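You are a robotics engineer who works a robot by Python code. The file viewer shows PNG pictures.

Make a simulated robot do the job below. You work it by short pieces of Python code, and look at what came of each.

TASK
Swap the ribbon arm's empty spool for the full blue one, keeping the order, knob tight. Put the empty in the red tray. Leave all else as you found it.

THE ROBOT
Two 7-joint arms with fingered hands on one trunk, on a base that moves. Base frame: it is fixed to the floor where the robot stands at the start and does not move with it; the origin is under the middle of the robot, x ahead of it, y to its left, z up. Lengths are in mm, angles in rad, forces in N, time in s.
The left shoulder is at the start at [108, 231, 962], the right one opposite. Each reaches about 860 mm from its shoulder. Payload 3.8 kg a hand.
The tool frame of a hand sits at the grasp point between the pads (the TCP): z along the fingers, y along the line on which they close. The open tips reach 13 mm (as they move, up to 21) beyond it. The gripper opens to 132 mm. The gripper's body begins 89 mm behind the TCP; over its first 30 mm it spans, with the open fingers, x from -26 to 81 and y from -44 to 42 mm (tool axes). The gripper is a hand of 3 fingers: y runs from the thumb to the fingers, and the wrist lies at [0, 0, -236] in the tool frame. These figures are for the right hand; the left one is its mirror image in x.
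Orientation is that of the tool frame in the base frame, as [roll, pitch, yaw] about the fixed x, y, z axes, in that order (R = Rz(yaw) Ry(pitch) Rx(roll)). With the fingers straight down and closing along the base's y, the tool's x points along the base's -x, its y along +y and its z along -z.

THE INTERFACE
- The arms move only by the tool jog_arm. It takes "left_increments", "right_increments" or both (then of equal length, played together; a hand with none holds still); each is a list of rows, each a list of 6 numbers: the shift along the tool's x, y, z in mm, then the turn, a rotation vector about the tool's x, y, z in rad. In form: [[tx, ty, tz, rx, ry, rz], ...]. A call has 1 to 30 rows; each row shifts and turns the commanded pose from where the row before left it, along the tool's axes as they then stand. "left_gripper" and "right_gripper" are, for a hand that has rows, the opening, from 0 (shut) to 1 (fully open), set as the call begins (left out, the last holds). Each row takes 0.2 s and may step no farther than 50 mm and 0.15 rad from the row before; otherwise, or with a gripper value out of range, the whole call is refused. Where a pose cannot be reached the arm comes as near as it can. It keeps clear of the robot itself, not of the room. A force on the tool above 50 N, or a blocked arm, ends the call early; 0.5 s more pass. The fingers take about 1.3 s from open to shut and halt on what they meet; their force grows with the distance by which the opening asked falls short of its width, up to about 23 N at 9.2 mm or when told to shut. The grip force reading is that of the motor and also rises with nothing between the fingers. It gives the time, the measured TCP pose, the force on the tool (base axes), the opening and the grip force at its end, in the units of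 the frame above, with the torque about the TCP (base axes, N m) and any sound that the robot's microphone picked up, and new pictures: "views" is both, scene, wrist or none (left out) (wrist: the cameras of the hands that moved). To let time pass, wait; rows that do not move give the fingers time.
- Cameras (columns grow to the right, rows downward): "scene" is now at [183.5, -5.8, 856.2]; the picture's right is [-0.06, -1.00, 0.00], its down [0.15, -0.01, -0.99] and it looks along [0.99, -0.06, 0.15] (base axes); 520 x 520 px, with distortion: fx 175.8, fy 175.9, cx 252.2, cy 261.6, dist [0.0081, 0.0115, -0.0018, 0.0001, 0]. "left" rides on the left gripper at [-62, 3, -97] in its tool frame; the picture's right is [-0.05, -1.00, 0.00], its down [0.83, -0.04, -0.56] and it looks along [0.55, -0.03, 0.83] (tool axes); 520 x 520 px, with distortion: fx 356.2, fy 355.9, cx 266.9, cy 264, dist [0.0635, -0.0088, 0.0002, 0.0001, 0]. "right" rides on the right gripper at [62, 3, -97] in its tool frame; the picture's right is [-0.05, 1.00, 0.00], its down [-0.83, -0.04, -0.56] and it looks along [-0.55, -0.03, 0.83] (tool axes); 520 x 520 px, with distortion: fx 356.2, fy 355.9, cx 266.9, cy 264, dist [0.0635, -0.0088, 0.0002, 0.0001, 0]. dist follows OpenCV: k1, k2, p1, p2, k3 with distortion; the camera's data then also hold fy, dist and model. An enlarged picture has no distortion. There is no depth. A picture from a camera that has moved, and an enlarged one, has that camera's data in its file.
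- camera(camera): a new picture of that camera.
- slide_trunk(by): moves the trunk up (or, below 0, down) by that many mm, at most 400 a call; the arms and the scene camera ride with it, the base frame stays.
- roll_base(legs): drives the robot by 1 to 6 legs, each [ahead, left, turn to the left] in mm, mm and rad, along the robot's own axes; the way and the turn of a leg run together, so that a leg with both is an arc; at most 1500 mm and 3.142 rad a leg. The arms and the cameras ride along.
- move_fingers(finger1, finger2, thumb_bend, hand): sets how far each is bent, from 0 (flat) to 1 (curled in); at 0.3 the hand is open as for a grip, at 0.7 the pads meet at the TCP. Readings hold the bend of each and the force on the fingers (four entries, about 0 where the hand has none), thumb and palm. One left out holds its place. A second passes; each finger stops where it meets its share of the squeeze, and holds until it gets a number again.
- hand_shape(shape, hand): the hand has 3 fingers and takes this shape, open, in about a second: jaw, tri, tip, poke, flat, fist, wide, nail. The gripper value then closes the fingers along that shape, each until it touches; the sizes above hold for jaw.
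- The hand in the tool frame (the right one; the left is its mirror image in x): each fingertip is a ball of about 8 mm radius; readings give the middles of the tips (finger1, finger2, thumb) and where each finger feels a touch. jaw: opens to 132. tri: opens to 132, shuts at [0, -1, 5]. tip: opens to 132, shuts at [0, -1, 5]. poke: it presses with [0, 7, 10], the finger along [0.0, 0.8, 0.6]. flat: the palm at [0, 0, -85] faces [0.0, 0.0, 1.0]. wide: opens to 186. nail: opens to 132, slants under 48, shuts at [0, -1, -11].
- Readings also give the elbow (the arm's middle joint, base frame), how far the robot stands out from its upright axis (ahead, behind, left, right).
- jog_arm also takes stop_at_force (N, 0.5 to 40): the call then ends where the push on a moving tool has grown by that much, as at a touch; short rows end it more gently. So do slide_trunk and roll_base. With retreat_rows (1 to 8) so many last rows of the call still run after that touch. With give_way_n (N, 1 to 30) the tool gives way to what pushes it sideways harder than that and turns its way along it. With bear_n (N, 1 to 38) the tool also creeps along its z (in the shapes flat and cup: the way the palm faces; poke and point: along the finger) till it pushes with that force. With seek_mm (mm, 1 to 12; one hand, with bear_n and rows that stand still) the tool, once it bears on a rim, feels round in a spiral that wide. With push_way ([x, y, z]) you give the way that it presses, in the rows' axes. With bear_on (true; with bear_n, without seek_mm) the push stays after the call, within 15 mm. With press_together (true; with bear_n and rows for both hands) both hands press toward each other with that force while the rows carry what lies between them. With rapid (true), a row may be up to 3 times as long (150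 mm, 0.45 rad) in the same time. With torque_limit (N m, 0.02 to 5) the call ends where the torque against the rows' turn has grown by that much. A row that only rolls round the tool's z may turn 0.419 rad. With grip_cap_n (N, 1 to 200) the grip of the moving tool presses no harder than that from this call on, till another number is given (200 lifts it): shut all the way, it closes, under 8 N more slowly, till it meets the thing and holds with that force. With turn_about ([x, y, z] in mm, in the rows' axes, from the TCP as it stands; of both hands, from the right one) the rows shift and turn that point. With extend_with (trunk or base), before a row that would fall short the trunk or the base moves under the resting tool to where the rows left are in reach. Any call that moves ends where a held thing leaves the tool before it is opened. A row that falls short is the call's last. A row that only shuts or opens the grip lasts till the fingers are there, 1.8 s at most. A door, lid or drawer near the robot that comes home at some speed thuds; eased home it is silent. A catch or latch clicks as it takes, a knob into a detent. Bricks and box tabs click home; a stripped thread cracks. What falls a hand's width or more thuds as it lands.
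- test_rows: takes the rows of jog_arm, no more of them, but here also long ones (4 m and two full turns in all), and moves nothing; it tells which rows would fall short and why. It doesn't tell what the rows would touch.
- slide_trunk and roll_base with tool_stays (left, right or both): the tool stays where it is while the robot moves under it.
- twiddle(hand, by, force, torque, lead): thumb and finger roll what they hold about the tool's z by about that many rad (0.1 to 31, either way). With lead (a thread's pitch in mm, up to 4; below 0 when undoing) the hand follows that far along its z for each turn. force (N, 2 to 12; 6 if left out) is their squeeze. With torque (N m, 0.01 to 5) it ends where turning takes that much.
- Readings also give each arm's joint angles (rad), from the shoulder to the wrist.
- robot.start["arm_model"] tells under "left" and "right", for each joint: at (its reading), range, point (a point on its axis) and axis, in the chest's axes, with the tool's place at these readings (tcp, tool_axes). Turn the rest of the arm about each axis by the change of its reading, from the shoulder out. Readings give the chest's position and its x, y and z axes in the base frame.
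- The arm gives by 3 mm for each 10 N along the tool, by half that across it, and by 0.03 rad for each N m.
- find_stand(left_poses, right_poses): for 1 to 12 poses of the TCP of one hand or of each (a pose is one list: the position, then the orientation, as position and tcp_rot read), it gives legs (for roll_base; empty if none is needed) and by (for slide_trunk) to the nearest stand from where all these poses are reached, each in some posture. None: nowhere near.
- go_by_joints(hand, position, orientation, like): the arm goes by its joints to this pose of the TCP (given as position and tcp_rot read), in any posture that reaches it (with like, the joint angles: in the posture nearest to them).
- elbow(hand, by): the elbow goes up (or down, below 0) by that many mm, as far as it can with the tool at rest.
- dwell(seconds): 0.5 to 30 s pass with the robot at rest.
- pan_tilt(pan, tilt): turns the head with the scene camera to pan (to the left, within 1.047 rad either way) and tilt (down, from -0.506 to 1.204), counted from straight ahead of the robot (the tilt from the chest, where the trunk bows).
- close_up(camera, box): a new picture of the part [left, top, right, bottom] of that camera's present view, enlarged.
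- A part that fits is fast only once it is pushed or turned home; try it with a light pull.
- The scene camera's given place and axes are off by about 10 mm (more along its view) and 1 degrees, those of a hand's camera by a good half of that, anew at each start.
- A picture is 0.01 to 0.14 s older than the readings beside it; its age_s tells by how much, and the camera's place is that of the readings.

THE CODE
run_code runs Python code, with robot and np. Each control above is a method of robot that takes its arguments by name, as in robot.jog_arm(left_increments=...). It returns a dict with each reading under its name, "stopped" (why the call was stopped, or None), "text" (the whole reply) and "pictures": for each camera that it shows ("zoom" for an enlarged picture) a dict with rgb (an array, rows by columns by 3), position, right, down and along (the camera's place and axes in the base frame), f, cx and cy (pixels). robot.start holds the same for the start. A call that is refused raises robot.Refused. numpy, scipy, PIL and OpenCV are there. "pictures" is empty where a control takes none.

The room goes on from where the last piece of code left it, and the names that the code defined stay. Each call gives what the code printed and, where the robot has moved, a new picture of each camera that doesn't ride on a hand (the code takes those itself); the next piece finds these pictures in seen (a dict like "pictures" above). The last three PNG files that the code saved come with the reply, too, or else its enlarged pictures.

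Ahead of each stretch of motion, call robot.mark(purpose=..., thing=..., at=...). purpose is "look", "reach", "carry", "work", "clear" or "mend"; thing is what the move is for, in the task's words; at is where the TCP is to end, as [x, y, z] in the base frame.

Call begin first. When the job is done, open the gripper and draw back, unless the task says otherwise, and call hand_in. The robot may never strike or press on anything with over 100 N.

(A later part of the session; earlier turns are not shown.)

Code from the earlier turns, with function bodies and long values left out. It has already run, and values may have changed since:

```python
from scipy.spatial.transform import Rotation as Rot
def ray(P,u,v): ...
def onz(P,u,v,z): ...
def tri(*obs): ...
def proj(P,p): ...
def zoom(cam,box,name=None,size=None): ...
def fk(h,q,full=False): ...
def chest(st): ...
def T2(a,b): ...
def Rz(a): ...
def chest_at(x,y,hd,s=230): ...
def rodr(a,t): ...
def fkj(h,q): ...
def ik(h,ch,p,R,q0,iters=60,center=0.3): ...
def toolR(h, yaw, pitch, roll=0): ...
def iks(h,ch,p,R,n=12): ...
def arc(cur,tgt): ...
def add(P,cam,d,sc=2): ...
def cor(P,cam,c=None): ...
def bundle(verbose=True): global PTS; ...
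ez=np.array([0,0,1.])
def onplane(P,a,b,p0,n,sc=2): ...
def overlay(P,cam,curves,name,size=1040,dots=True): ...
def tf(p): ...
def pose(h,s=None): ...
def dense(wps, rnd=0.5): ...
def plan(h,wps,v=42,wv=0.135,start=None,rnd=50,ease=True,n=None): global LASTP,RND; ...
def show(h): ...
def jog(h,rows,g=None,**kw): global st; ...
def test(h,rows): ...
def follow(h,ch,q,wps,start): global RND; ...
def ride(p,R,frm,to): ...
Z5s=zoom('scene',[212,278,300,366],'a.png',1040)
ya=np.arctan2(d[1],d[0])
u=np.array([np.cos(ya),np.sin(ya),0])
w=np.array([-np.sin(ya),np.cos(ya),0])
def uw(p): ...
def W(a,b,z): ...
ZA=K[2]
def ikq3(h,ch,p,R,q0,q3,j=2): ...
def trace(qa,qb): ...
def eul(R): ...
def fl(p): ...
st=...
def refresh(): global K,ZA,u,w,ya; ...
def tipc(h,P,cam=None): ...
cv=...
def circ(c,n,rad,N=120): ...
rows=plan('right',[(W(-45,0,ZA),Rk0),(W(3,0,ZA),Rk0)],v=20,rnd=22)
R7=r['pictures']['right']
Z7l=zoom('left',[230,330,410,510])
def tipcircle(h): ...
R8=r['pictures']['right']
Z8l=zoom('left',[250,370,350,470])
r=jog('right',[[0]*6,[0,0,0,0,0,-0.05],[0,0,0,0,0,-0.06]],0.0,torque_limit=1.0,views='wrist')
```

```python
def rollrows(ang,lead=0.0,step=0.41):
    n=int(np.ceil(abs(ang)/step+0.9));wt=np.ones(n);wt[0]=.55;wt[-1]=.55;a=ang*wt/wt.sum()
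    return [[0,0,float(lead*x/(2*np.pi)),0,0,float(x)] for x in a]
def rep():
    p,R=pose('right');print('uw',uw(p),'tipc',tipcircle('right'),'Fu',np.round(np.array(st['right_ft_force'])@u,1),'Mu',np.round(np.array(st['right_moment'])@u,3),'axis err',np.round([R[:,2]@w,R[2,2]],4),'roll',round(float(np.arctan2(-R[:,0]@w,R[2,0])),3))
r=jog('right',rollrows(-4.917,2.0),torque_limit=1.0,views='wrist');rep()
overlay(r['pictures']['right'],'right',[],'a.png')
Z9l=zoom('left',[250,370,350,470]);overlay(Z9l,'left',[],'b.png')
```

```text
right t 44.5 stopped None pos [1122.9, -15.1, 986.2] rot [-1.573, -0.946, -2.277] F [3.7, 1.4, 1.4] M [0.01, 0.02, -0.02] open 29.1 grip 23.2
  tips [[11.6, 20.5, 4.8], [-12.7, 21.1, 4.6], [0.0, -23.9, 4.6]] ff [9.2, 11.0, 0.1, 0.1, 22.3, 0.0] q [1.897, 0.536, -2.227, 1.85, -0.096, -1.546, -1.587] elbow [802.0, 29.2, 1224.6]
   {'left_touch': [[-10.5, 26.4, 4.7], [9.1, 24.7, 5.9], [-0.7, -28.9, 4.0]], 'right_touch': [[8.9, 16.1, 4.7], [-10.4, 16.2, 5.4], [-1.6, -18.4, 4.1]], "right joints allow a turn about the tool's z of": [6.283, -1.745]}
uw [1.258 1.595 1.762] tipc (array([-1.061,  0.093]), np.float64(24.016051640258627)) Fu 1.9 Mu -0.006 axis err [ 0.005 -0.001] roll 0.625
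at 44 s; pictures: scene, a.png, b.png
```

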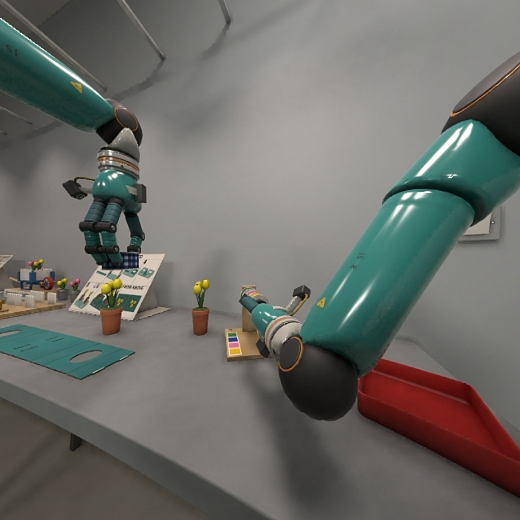

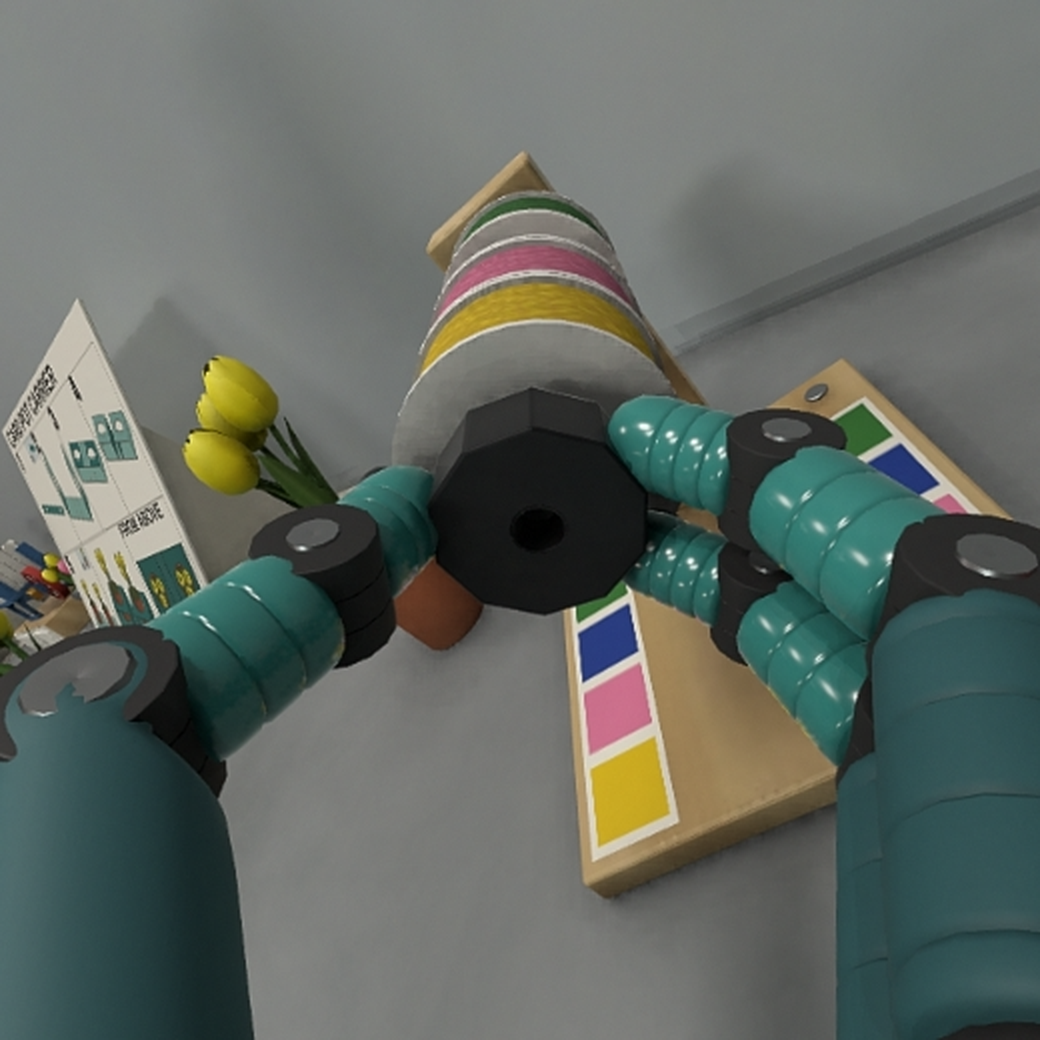

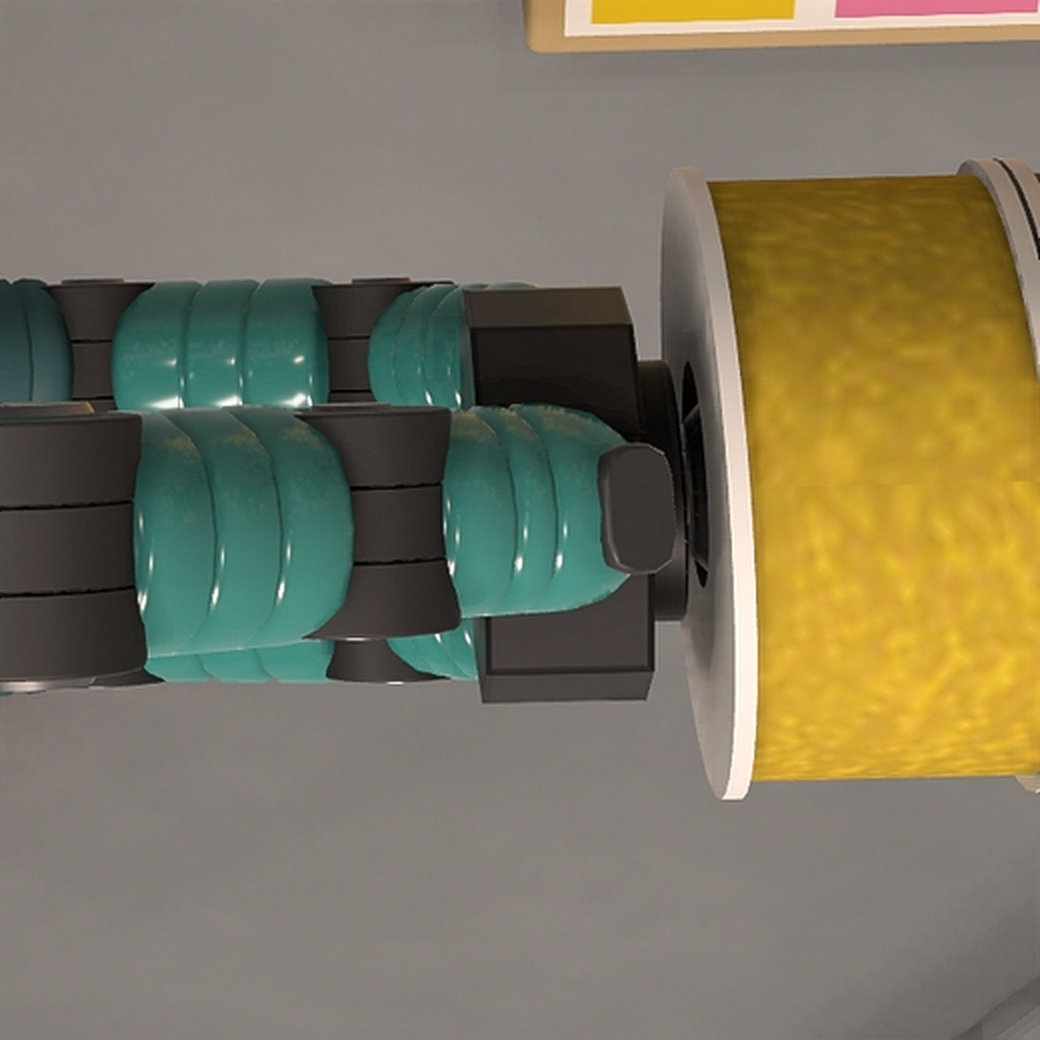

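```python
CMD={'right':(W(2.3,0.6,ZA+0.1),toolR('right',ya,0,-0.628-5.027))}
_jog=jog
def jog(h,rows,g=None,quiet=False,**kw):
    global st
    a={h+'_increments':rows}
    if g is not None: a[h+'_gripper']=g
    r=robot.jog_arm(**a,**kw);st={**{k:v for k,v in st.items() if k in robot.start},**r}
    if h in CMD:
        if r['stopped'] or 'cut short' in r or kw.get('bear_n') or kw.get('give_way_n'): CMD[h]=pose(h);print('cmd reset')
        else:
            p,R=CMD[h]
            for x in rows: p=p+R@np.array(x[:3],float);R=R@Rot.from_rotvec(x[3:]).as_matrix()
            CMD[h]=(p,R)
    ex={k:v for k,v in r.items() if k not in robot.start and k!='pictures' and 'touch' not in k and 'allow' not in k and 'mean' not in k}
    if quiet: print(h,'t',r['clock'],'stop',r['stopped'],'open',r[h+'_opening'],'grip',r[h+'_grasp_force'],'F',r[h+'_ft_force'],'mean',r.get(h+'_mean force'),'q7',r[h+'_joint angles'][6],'elbz',r[h+'_elbow'][2],ex or '')
    else: show(h)
    if h in CMD:
        p,R=pose(h);print('   read-cmd',np.array([(p-CMD[h][0])@u,(p-CMD[h][0])@w,(p-CMD[h][0])[2]]).round(1),Rot.from_matrix(R@CMD[h][1].T).as_rotvec().round(3),'cmd uw',uw(CMD[h][0]).round(1))
    return r
def shift(h,rows,d):
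    # spread a base-frame shift d over roll rows
    R=CMD[h][1];out=[]
    for x in rows:
        y=list(x);t=R.T@np.array(d)/len(rows);y[0]+=float(t[0]);y[1]+=float(t[1]);y[2]+=float(t[2]);out.append(y);R=R@Rot.from_rotvec(x[3:]).as_matrix()
    return out
Z0=[[0.0]*6]
TURN=5.027
r=jog('right',rollrows(-1.256,1.25),quiet=True);TURN+=1.256;rep()
def stroke_undo(pull0,d=np.zeros(3)):
    global TURN
    r=jog('right',Z0+shift('right',rollrows(2*np.pi),np.array(d)+pull0*u),0.36,quiet=True)
    rows=rollrows(-2*np.pi,1.25+1.0)
    r=jog('right',Z0+rows,0.0,torque_limit=0.8,quiet=True,views='wrist');TURN+=2*np.pi;rep();return r
if st['right_ft_force']@u>0.5:
    r=stroke_undo(0.6,0.4*w+0.3*ez)
Z9l=zoom('left',[250,370,350,470]);overlay(Z9l,'left',[],'b.png');print(TURN/2/np.pi)
```

```text
right t 45.6 stop None open 29.1 grip 22.8 F [4.2, -0.5, -0.6] mean None q7 -2.67 elbz 1251.1 
   read-cmd [-0.3  0.4  0.9] [-0.005  0.003  0.001] cmd uw [2.1 0.6 0.1]
uw [1.781 0.991 0.962] tipc (array([-1.061,  0.093]), np.float64(24.016051640258627)) Fu 3.5 Mu 0.011 axis err [0.001 0.001] roll -0.634
right t 50.9 stop None open 46.9 grip 0.0 F [0.7, 0.1, -0.2] mean None q7 1.831 elbz 872.9 
   read-cmd [-1.3 -3.  -1.6] [ 0.006 -0.004  0.005] cmd uw [2.7 1.  0.4]
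right t 55.7 stop None open 28.8 grip 23.1 F [7.3, 2.4, -2.4] mean None q7 -2.672 elbz 1248.7 
   read-cmd [-0.2  0.2  0.7] [-0.003  0.001  0.012] cmd uw [0.4 1.  0.4]
uw [0.24  1.243 1.062] tipc (array([-2.728,  0.35 ]), np.float64(23.356680646290226)) Fu 3.9 Mu 0.043 axis err [0.012 0.001] roll -0.631
1.9999705074463787
at 56 s; pictures: scene, b.png
```

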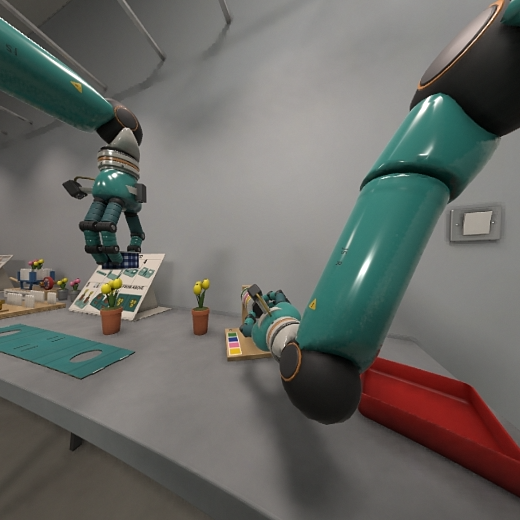

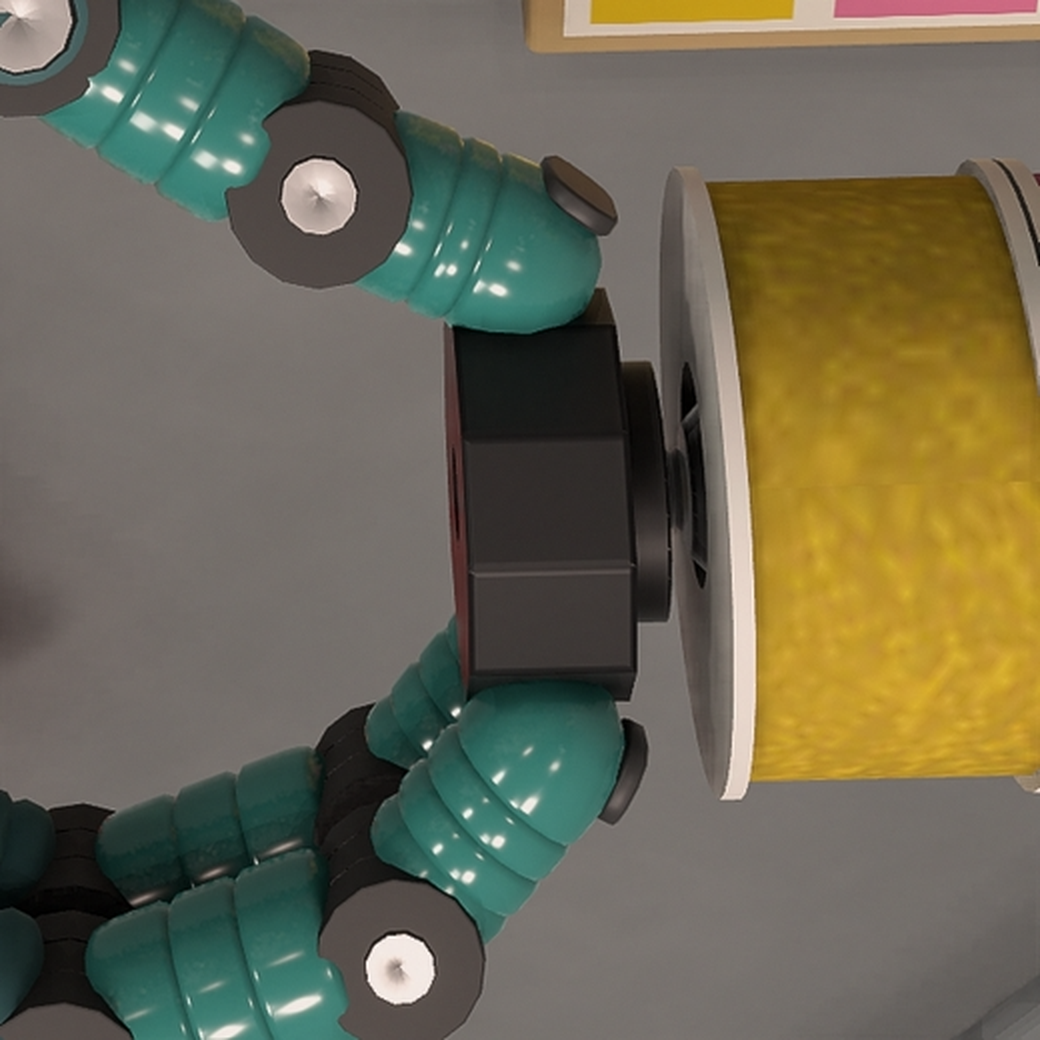

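```python
r=robot.hand_shape(shape='tip',hand='right');st={**st,**r};show('right')
r=jog('right',shift('right',rollrows(2.513),1.3*u),0.40,views='wrist');rep()
overlay(r['pictures']['right'],'right',tipc('right',r['pictures']['right']),'a.png')
Z9l=zoom('left',[230,350,370,490]);overlay(Z9l,'left',[],'b.png')
```

```text
right t 56.6 stopped None pos [1119.4, -16.0, 984.7] rot [1.567, -0.945, 0.867] F [0.5, 0.6, -0.6] M [0.0, -0.03, -0.03] open 121.8 grip 0.0
  tips [[12.1, 67.2, 7.2], [-12.7, 70.0, 7.1], [-0.2, -72.4, 4.9]] ff [0.1, 0.0, 0.1, 0.0, 0.0, 0.1] q [2.004, 0.436, -2.382, 1.855, 0.0, -1.567, -2.669] elbow [826.1, 53.7, 1248.7]
   {'left_touch': [[-10.8, 25.2, 4.9], [9.5, 25.0, 5.5], [-0.9, -28.7, 4.3]], 'right_touch': [[9.3, 16.1, 5.1], [-10.4, 16.4, 5.3], [-0.6, -18.0, 3.8]], "right joints allow a turn about the tool's z of": [6.283, -0.524]}
right t 58.7 stopped None pos [1122.2, -16.7, 984.0] rot [-1.57, 0.322, -2.281] F [0.0, 0.1, -1.2] M [0.0, 0.05, 0.03] open 48.6 grip 0.1
  tips [[12.6, 32.0, 4.4], [-11.4, 30.2, 5.0], [0.6, -33.4, 4.2]] ff [0.1, 0.0, 0.0, 0.1, 0.0, 0.0] q [1.403, 0.723, -1.613, 1.864, -0.417, -1.403, -0.869] elbow [712.3, -13.4, 1103.2]
   {'left_touch': [[-11.3, 25.5, 5.0], [9.1, 25.1, 5.1], [0.1, -28.8, 3.9]], "right joints allow a turn about the tool's z of": [4.887, -2.967]}
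   read-cmd [ 0.1 -1.1 -0.8] [ 0.005 -0.006  0.003] cmd uw [1.7 1.  0.4]
uw [ 1.775 -0.072 -0.438] tipc (array([ 2.935, -0.027]), np.float64(33.45411482140134)) Fu -0.1 Mu -0.033 axis err [0.003 0.001] roll 1.893
at 59 s; pictures: scene, a.png, b.png
```

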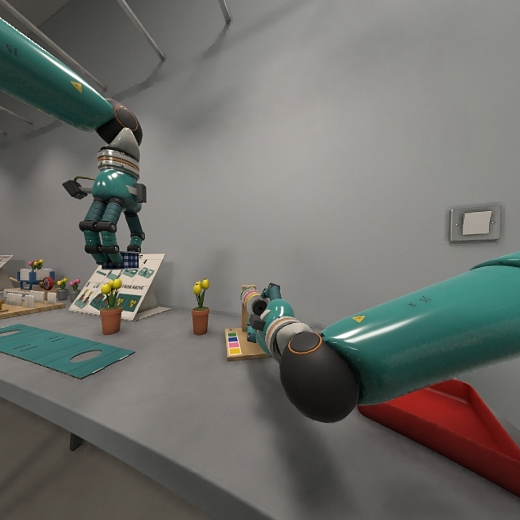

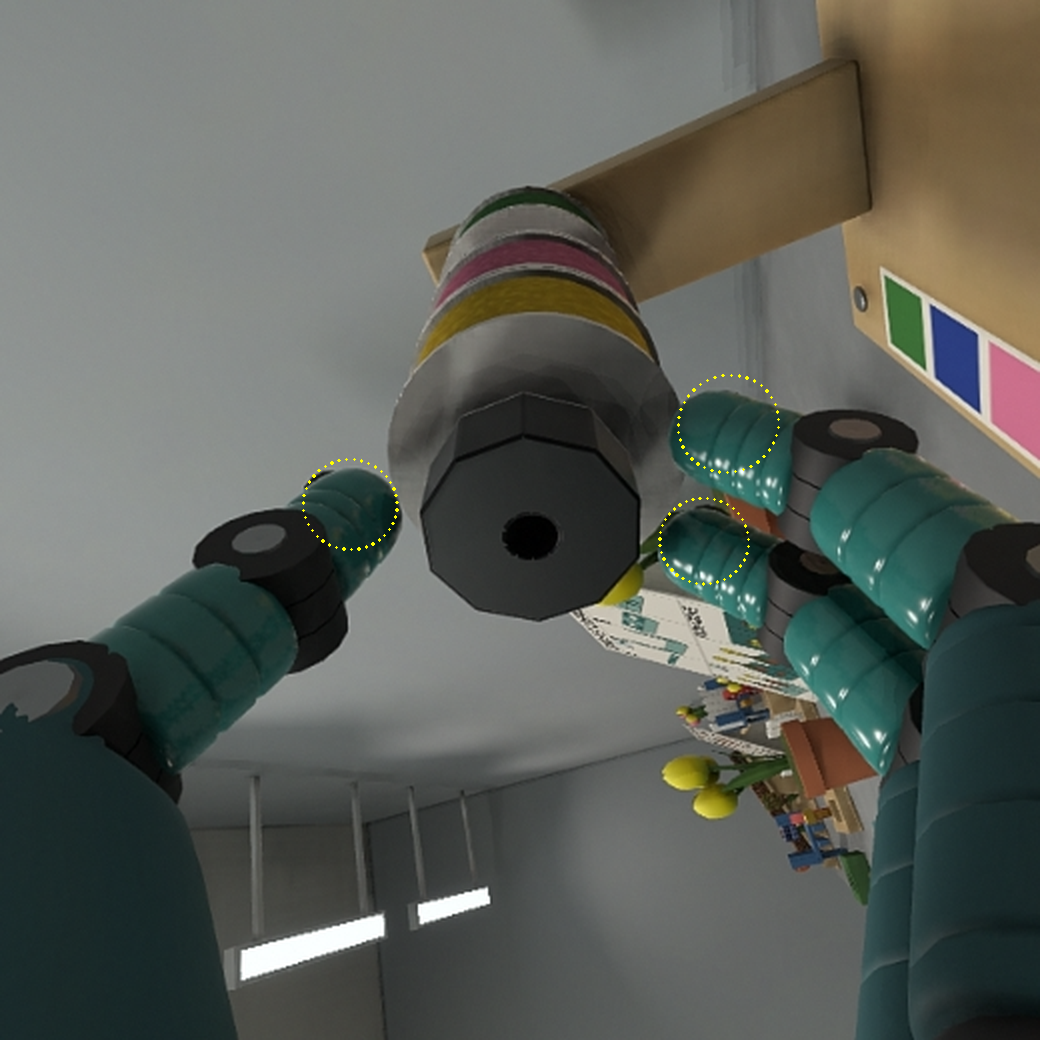

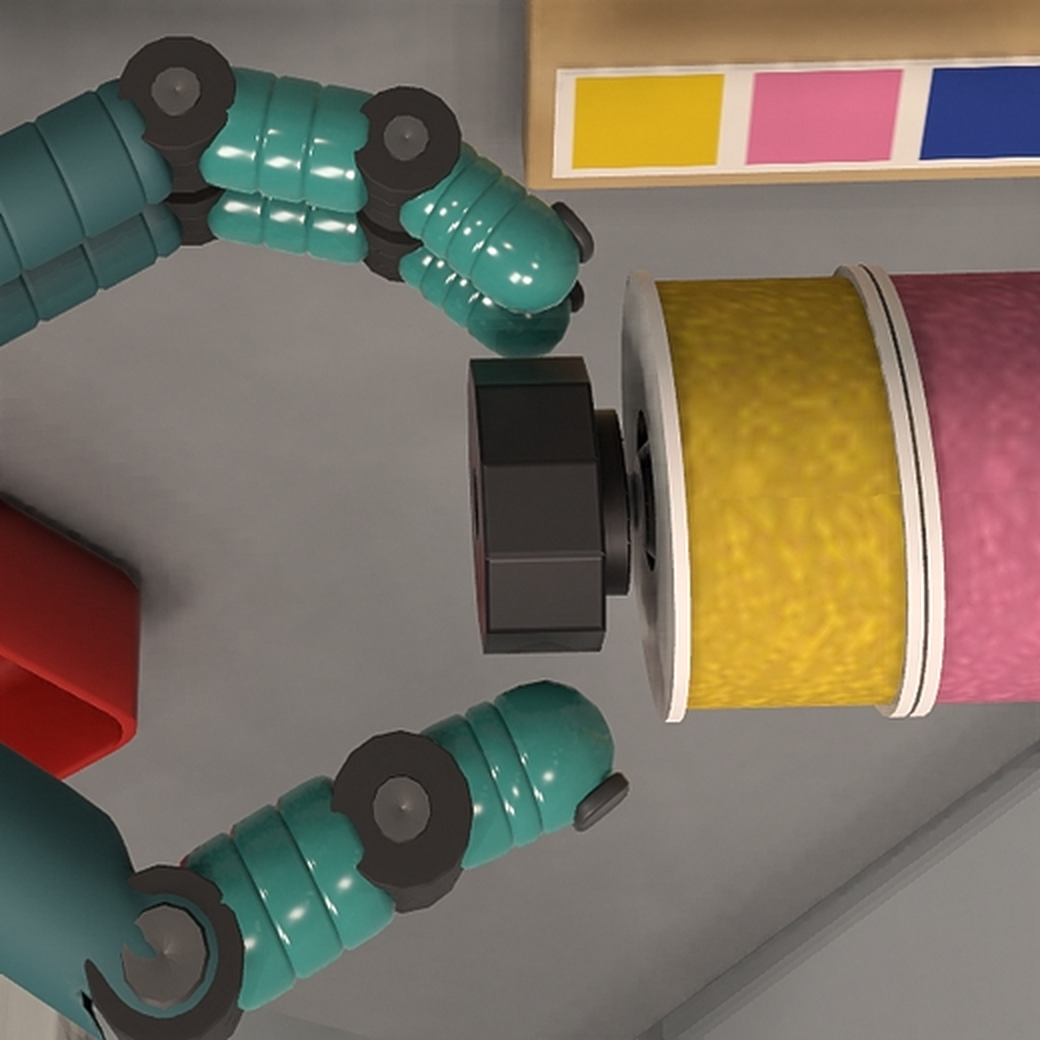

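```python
r=robot.twiddle(hand='right',by=-6.283,lead=-1.3,force=8);st={**st,**r};print(r['text']);rep()
R10=robot.camera(camera='right')['pictures']['right'];overlay(R10,'right',[],'a.png')
Z9l=zoom('left',[250,370,350,470]);overlay(Z9l,'left',[],'b.png')
```

```text
clock: 94.7
left_position: [1279.3, 207.9, 1101.4]
left_tcp_rot: [3.14, -0.005, -2.376]
left_ft_force: [-0.8, 0.5, 0.5]
left_mean force: [-0.25, 0.13, -0.12]
left_moment: [-0.01, -0.02, 0.02]
left_opening: 49.1
left_grasp_force: 14.3
left_shape: jaw
left_bend: [0.56, 0.57, 0.54]
left_finger forces: [7.0, 6.9, 0.0, 0.0, 13.8, 0.0]
left_fingertips: [[-12.0, 31.6, 4.8], [11.8, 30.6, 4.9], [-0.2, -35.6, 4.3]]
left_touch: [[-10.9, 26.6, 5.2], [9.4, 24.8, 4.7], [-0.9, -29.7, 4.7]]
left_joint angles: [2.126, 1.018, -1.733, 1.3, -1.087, 1.545, 0.684]
left_elbow: [1229.8, 503.8, 1329.9]
right_position: [1121.5, -14.3, 985.5]
right_tcp_rot: [-1.569, 0.314, -2.284]
right_ft_force: [-0.4, -0.1, -0.3]
right_mean force: [0.51, -0.19, -0.02]
right_moment: [0.04, 0.05, 0.0]
right_opening: 40.1
right_grasp_force: 0.1
right_shape: tip
right_bend: [0.58, 0.58, 0.58]
right_finger forces: [0.0, 0.0, 0.0, 0.0, 0.1, 0.0]
right_fingertips: [[11.8, 27.4, 4.9], [-12.2, 27.6, 4.6], [0.1, -30.1, 3.8]]
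right_joint angles: [1.183, 0.7, -1.344, 1.868, -0.513, -1.311, -1.089]
right_elbow: [685.6, -4.4, 1046.3]
trunk travel left (down, up): [-467.0, 15.0]
robot x, y, heading: [754.0, 471.7, -0.836]
stands out: [625.0, 280.0, 454.0, 427.0]
chest position: [751.0, 473.7, 1172.3]
chest axes: [[0.6574, -0.7284, -0.193], [0.7423, 0.67, 0.0], [0.1293, -0.1433, 0.9812]]
head pan, tilt: [-0.058, 0.0]
fingers rolled: -6.283
strokes: 4
uw [-0.325  1.284  1.062] tipc (array([-0.43 , -0.052]), np.float64(30.052776466682555)) Fu -0.2 Mu -0.002 axis err [-0.     0.002] roll 1.885
at 95 s; pictures: scene, a.png, b.png
```

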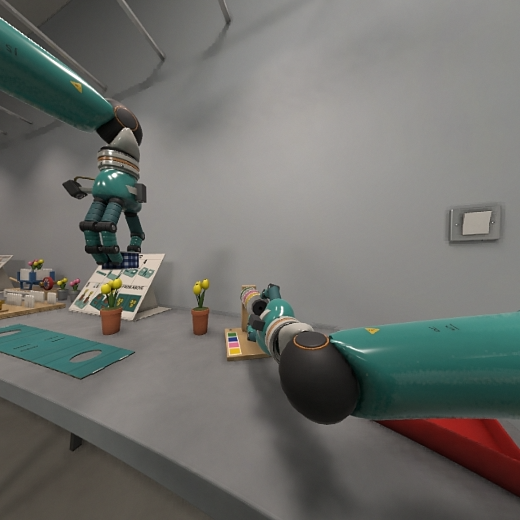

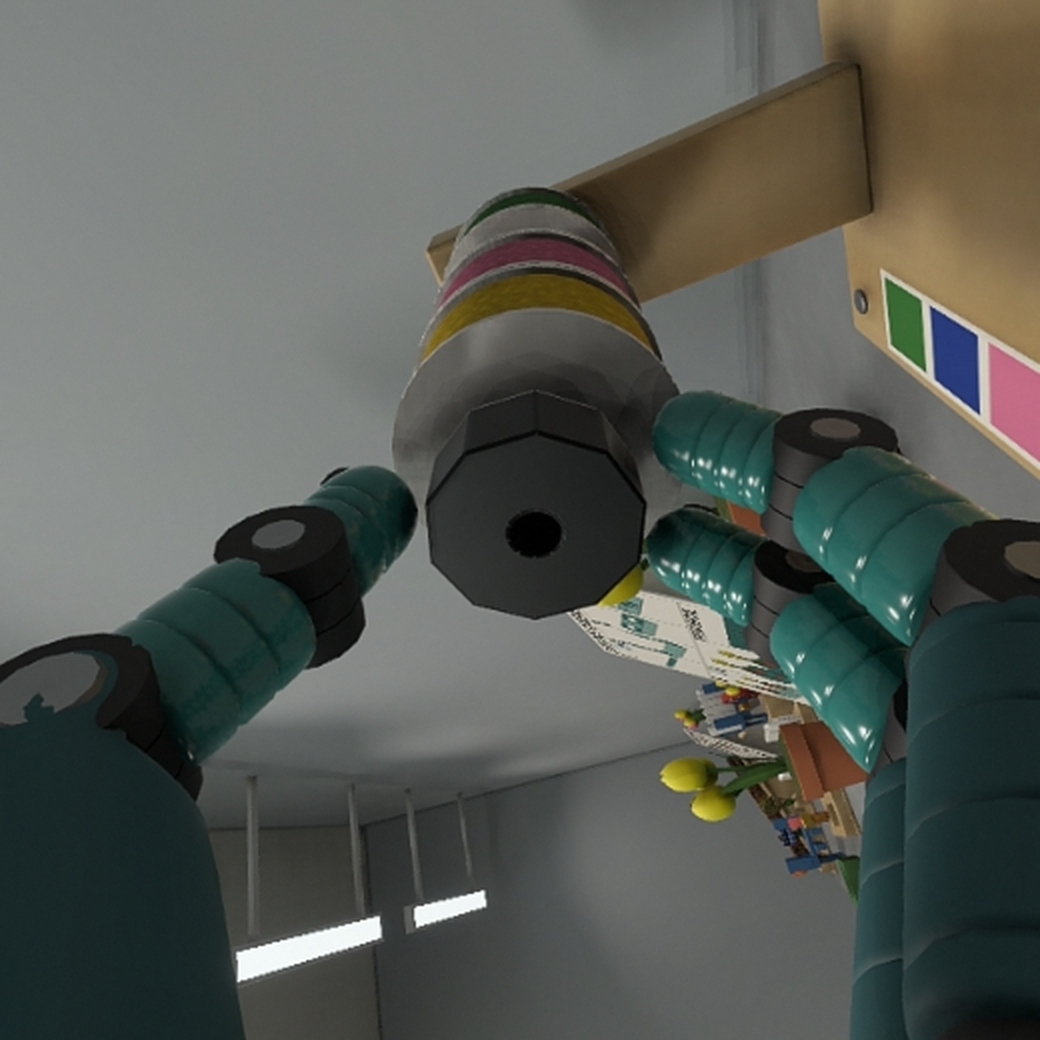

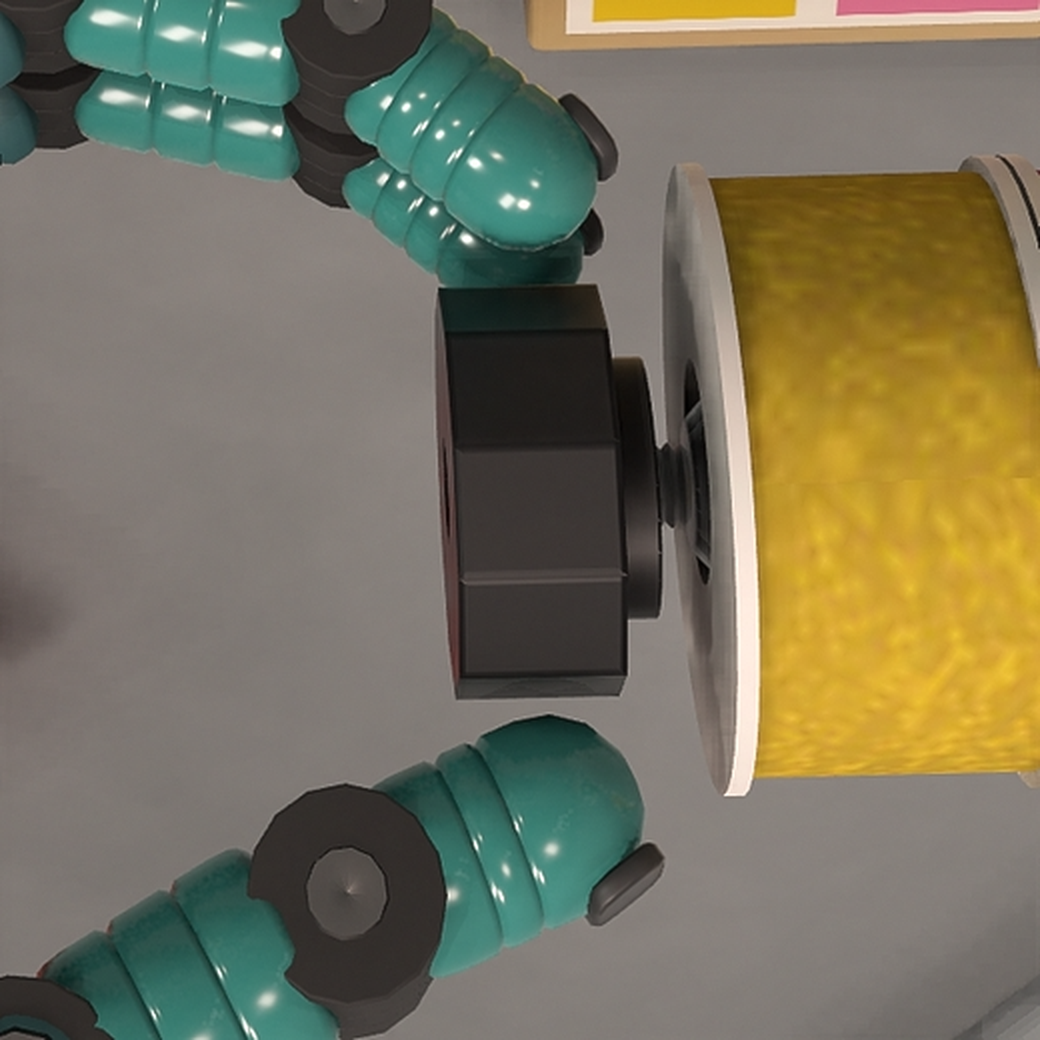

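```python
TURN+=2*np.pi
CMD['right']=(CMD['right'][0]-1.3*u,CMD['right'][1])
def undo(ang,pull=1.0):
    global TURN
    rows=rollrows(-ang,1.27)
    for x in rows[-3:]: x[2]-=pull/3
    r=jog('right',Z0+rows,0.0,torque_limit=0.8,quiet=True);TURN+=ang;rep()
    return (not r['stopped']) and np.array(st['right_ft_force'])@u>1.3
def back(ang,push=1.0,d=np.zeros(3)):
    return jog('right',Z0+shift('right',rollrows(ang),push*u+d),0.39,quiet=True)
ok=undo(1.885)
if ok:
    back(5.027);ok=undo(5.027)
print(ok,TURN/2/np.pi)
R10=robot.camera(camera='right')['pictures']['right'];overlay(R10,'right',[],'a.png')
Z9l=zoom('left',[250,370,350,470]);overlay(Z9l,'left',[],'b.png')
```

```text
right t 97.0 stop None open 27.7 grip 22.8 F [2.1, -1.3, 2.1] mean None q7 -2.513 elbz 1163.5 
   read-cmd [ 1.5 -0.3  0.3] [-0.007 -0.001 -0.003] cmd uw [-1.   1.   0.4]
uw [0.557 0.724 0.662] tipc (array([-1.325,  0.338]), np.float64(23.75205687165622)) Fu 2.4 Mu 0.048 axis err [-0.003  0.005] roll -0.004
right t 101.3 stop None open 50.3 grip 0.0 F [-0.3, 0.3, 0.5] mean None q7 1.091 elbz 868.0 
   read-cmd [-0.4 -0.6  1.8] [-0.    -0.002 -0.002] cmd uw [0.  1.  0.4]
right t 105.6 stop None open 27.8 grip 23.3 F [0.3, 0.2, -0.9] mean None q7 -2.512 elbz 1164.1 
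   read-cmd [-0.6 -2.  -1. ] [-0.008 -0.001  0.001] cmd uw [-2.   1.   0.4]
uw [-2.548 -1.037 -0.638] tipc (array([ 1.902, -0.231]), np.float64(23.729703338595375)) Fu 0.1 Mu -0.006 axis err [0.001 0.006] roll -0.005
False 4.10004947409756
at 106 s; pictures: scene, a.png, b.png
```

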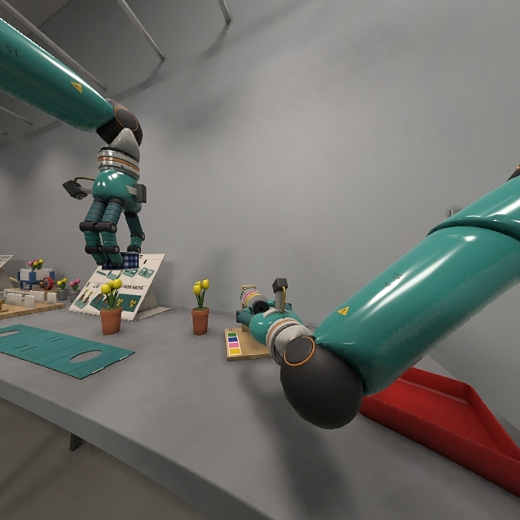

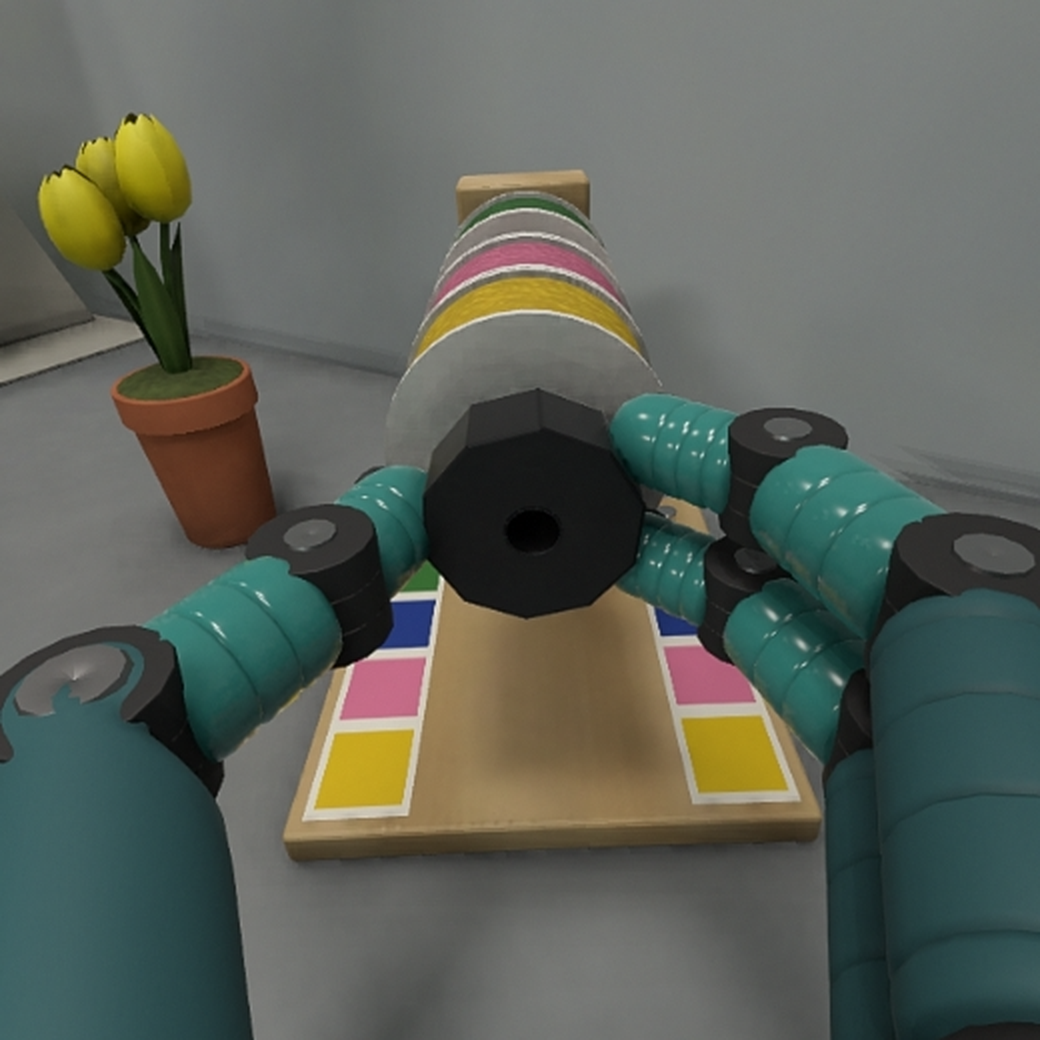

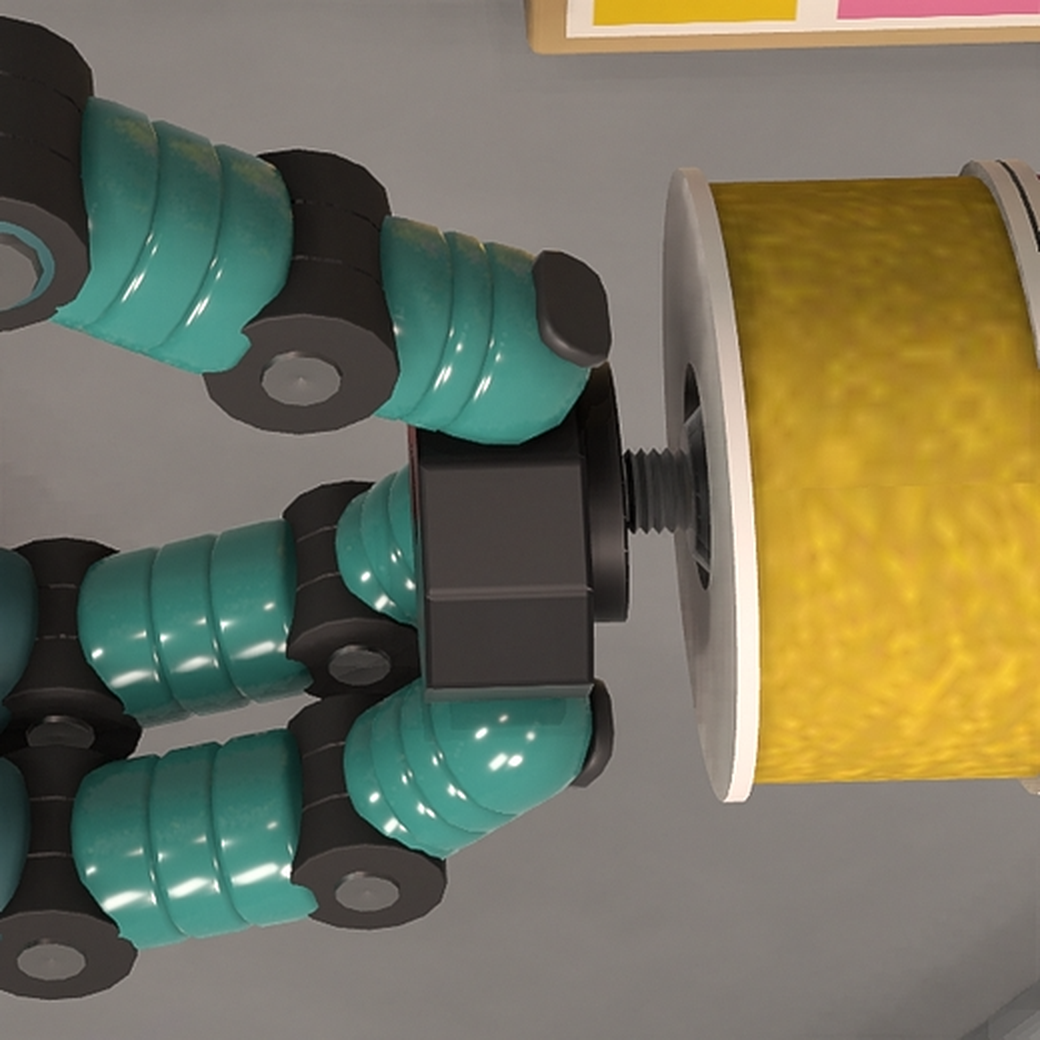

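```python
AXC=CMD['right'][0].copy();ROFF=CMD['right'][1].copy();KNOB_IMG=R10
robot.mark(purpose="carry",thing="knob",at=fl(W(-105,-50,872)))
r=jog('right',[[0,0,-3,0,0,0],[0,0,-5,0,0,0],[0,0,-5,0,0,0],[0,0,-5,0,0,0]],stop_at_force=6,quiet=True,views='wrist');rep()
R11=r['pictures']['right'];overlay(R11,'right',[],'a.png')
Z11l=zoom('left',[250,370,350,470]);overlay(Z11l,'left',[],'b.png')
```

```text
right t 106.9 stop None open 27.8 grip 23.4 F [-0.4, -0.3, 0.0] mean None q7 -2.522 elbz 1165.0 
   read-cmd [-0.9  0.1  0.1] [-0.002 -0.003 -0.001] cmd uw [-20.    1.    0.4]
uw [-20.9     1.066   0.462] tipc (array([ 1.902, -0.231]), np.float64(23.729703338595375)) Fu -0.1 Mu 0.017 axis err [-0.001  0.004] roll 0.0
at 107 s; pictures: scene, a.png, b.png
```

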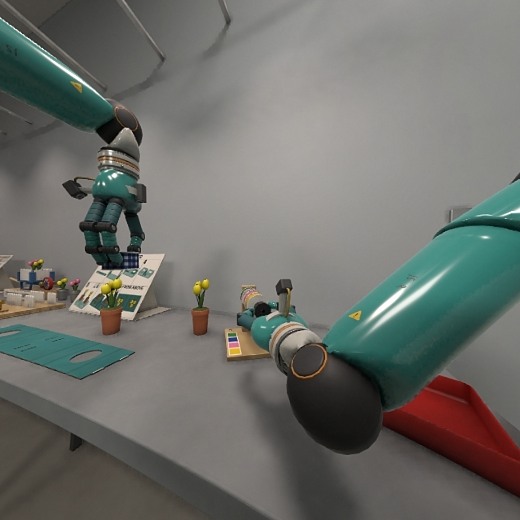

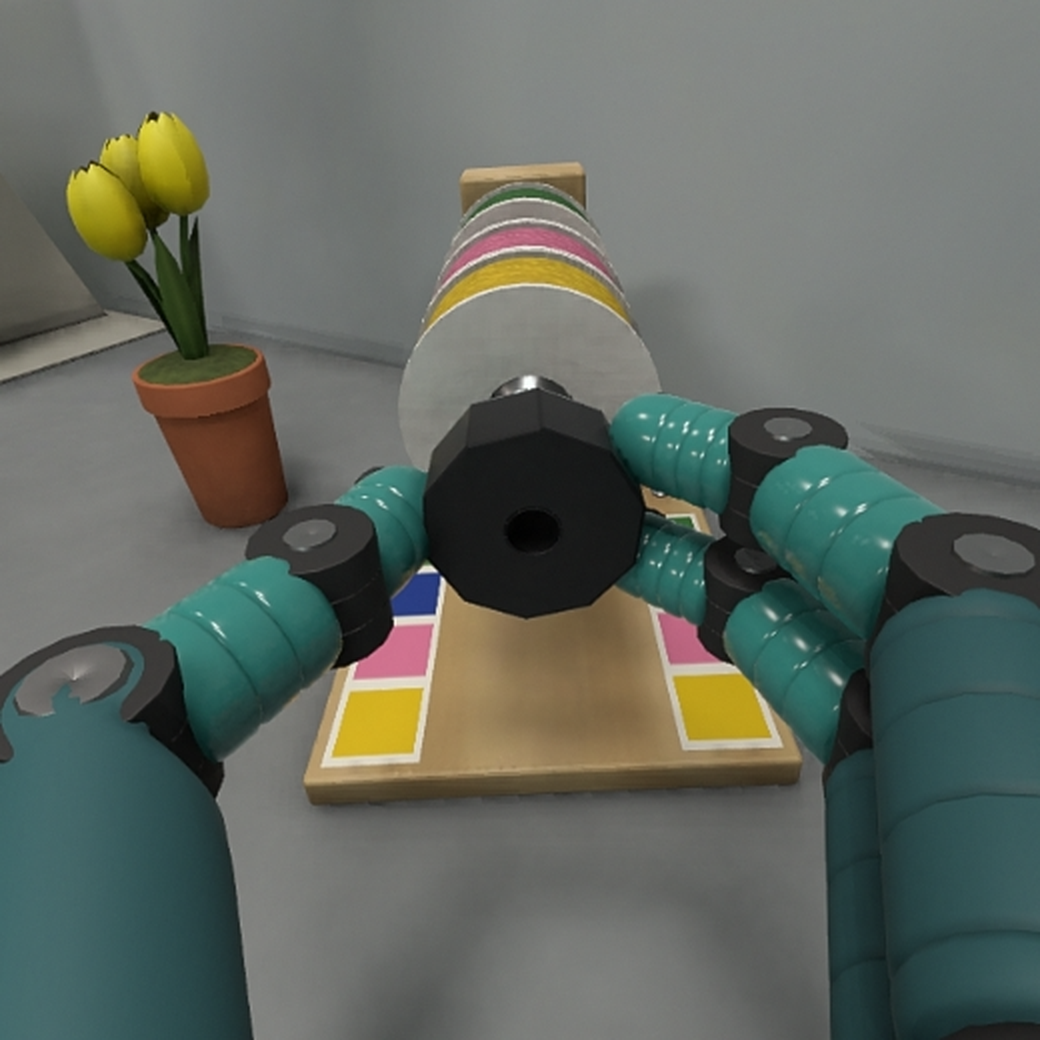

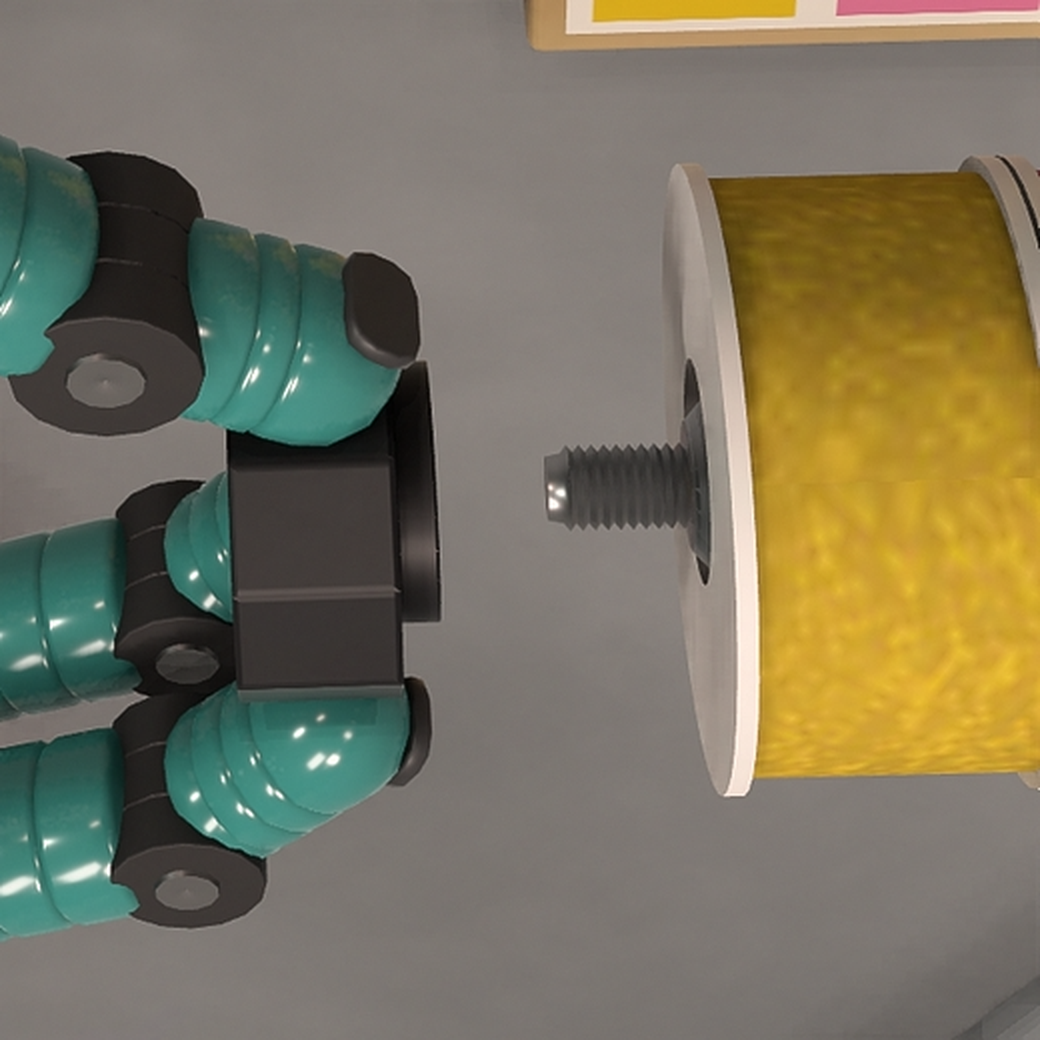

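```python
Q=cor(Z5s,'scene');pt=onplane(Q,175,937,[0,0,871.5],ez);pb=onplane(Q,175,987,pt,u);print(pt,pb)
Q=cor(R11,'right');pt=onplane(Q,305,783,[0,0,871.5],ez);pb=onplane(Q,311,803,pt,u);print(pt,pb)
def Rr(pitch,roll=np.pi/2): return toolR('right',ya,pitch,roll)
RV=Rr(np.pi/2);RH=Rr(0)
SP={'knob':(-115,-50),'pink':(-115,25),'yellow':(-115,100)}
def rplan(wps,h='right',**kw): return plan(h,wps,start=CMD[h],**kw)
a,b=SP['knob']
rows=rplan([(W(-75,-15,975),Rr(np.pi/4,np.pi/4)),(W(a,b,925),RV),(W(a,b,882),RV)],v=30,rnd=20);test('right',rows)
```

```text
[1179.646   32.573  871.5  ] [1179.617   32.539  861.715]
[1179.098   32.266  871.5  ] [1179.25    32.443  862.102]
19 every row is in reach
right fingertips at the last pose, as now bent (base frame): [[977.0, 26.0, 877.0], [995.0, 42.0, 877.0], [1019.0, 5.0, 878.0]]
at 107 s; pictures: scene
```

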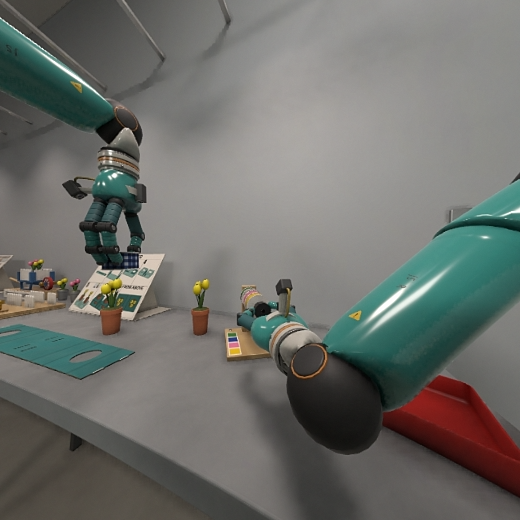

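```python
rows=rplan([(W(-75,-15,975),Rr(np.pi/4,np.pi/4)),(W(a,b,925),RV),(W(a,b,883),RV)],v=30,rnd=20)
r=jog('right',rows,quiet=True)
C0=CMD['right']
if not r['stopped']:
    r=jog('right',[[0,0,1.2,0,0,0]]*8,stop_at_force=2.0,views='wrist');print(uw(pose('right')[0]),pose('right')[0][2]-17.3)
    R12=r['pictures']['right'];overlay(R12,'right',[],'a.png')
    c=proj(cor(robot.camera(camera='scene')['pictures']['scene'],'scene'),W(a,b,875));Z12=zoom('scene',[c[0]-45,c[1]-55,c[0]+45,c[1]+35],'b.png',1040)
```

```text
right t 111.2 stop None open 27.7 grip 22.7 F [-0.6, 1.2, -0.1] mean None q7 -2.169 elbz 1148.7 
   read-cmd [ 0.  -1.3 -0.4] [-0.003  0.002 -0.004] cmd uw [-115.   -50.  -101.4]
cmd reset
right t 113.5 stopped stopped in row 8 (right hand): the force on the tool changed by as much as was asked; the commanded pose now lies on the row's line, as far along as the tool got pos [1001.3, 21.3, 875.8] rot [-3.141, -0.003, -2.288] F [0.4, 0.6, 1.0] M [0.01, 0.04, -0.03] open 27.7 grip 23.4
  tips [[12.5, 21.0, 4.5], [-12.0, 19.0, 4.9], [0.2, -23.9, 4.4]] ff [12.9, 11.5, 0.0, 0.0, 22.5, 0.0] q [1.487, 0.794, -1.269, 1.576, 1.463, -1.477, -2.175] elbow [705.5, -22.0, 1141.9]
   {'left_touch': [[-11.2, 25.5, 5.4], [9.1, 24.9, 5.3], [-0.9, -30.5, 3.8]], 'right_touch': [[10.3, 16.2, 5.2], [-7.9, 15.3, 5.1], [0.7, -17.3, 4.1]], "right joints allow a turn about the tool's z of": [5.236, -0.698], 'stopped in row 8 (right hand)': "the force on the tool changed by as much as was asked; the commanded pose now lies on the row's line, as far along as the tool got"}
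   read-cmd [0. 0. 0.] [0. 0. 0.] cmd uw [-114.5  -50.5 -108.6]
[-114.509  -50.458 -108.638] 858.5
at 114 s; pictures: scene, a.png, b.png
```

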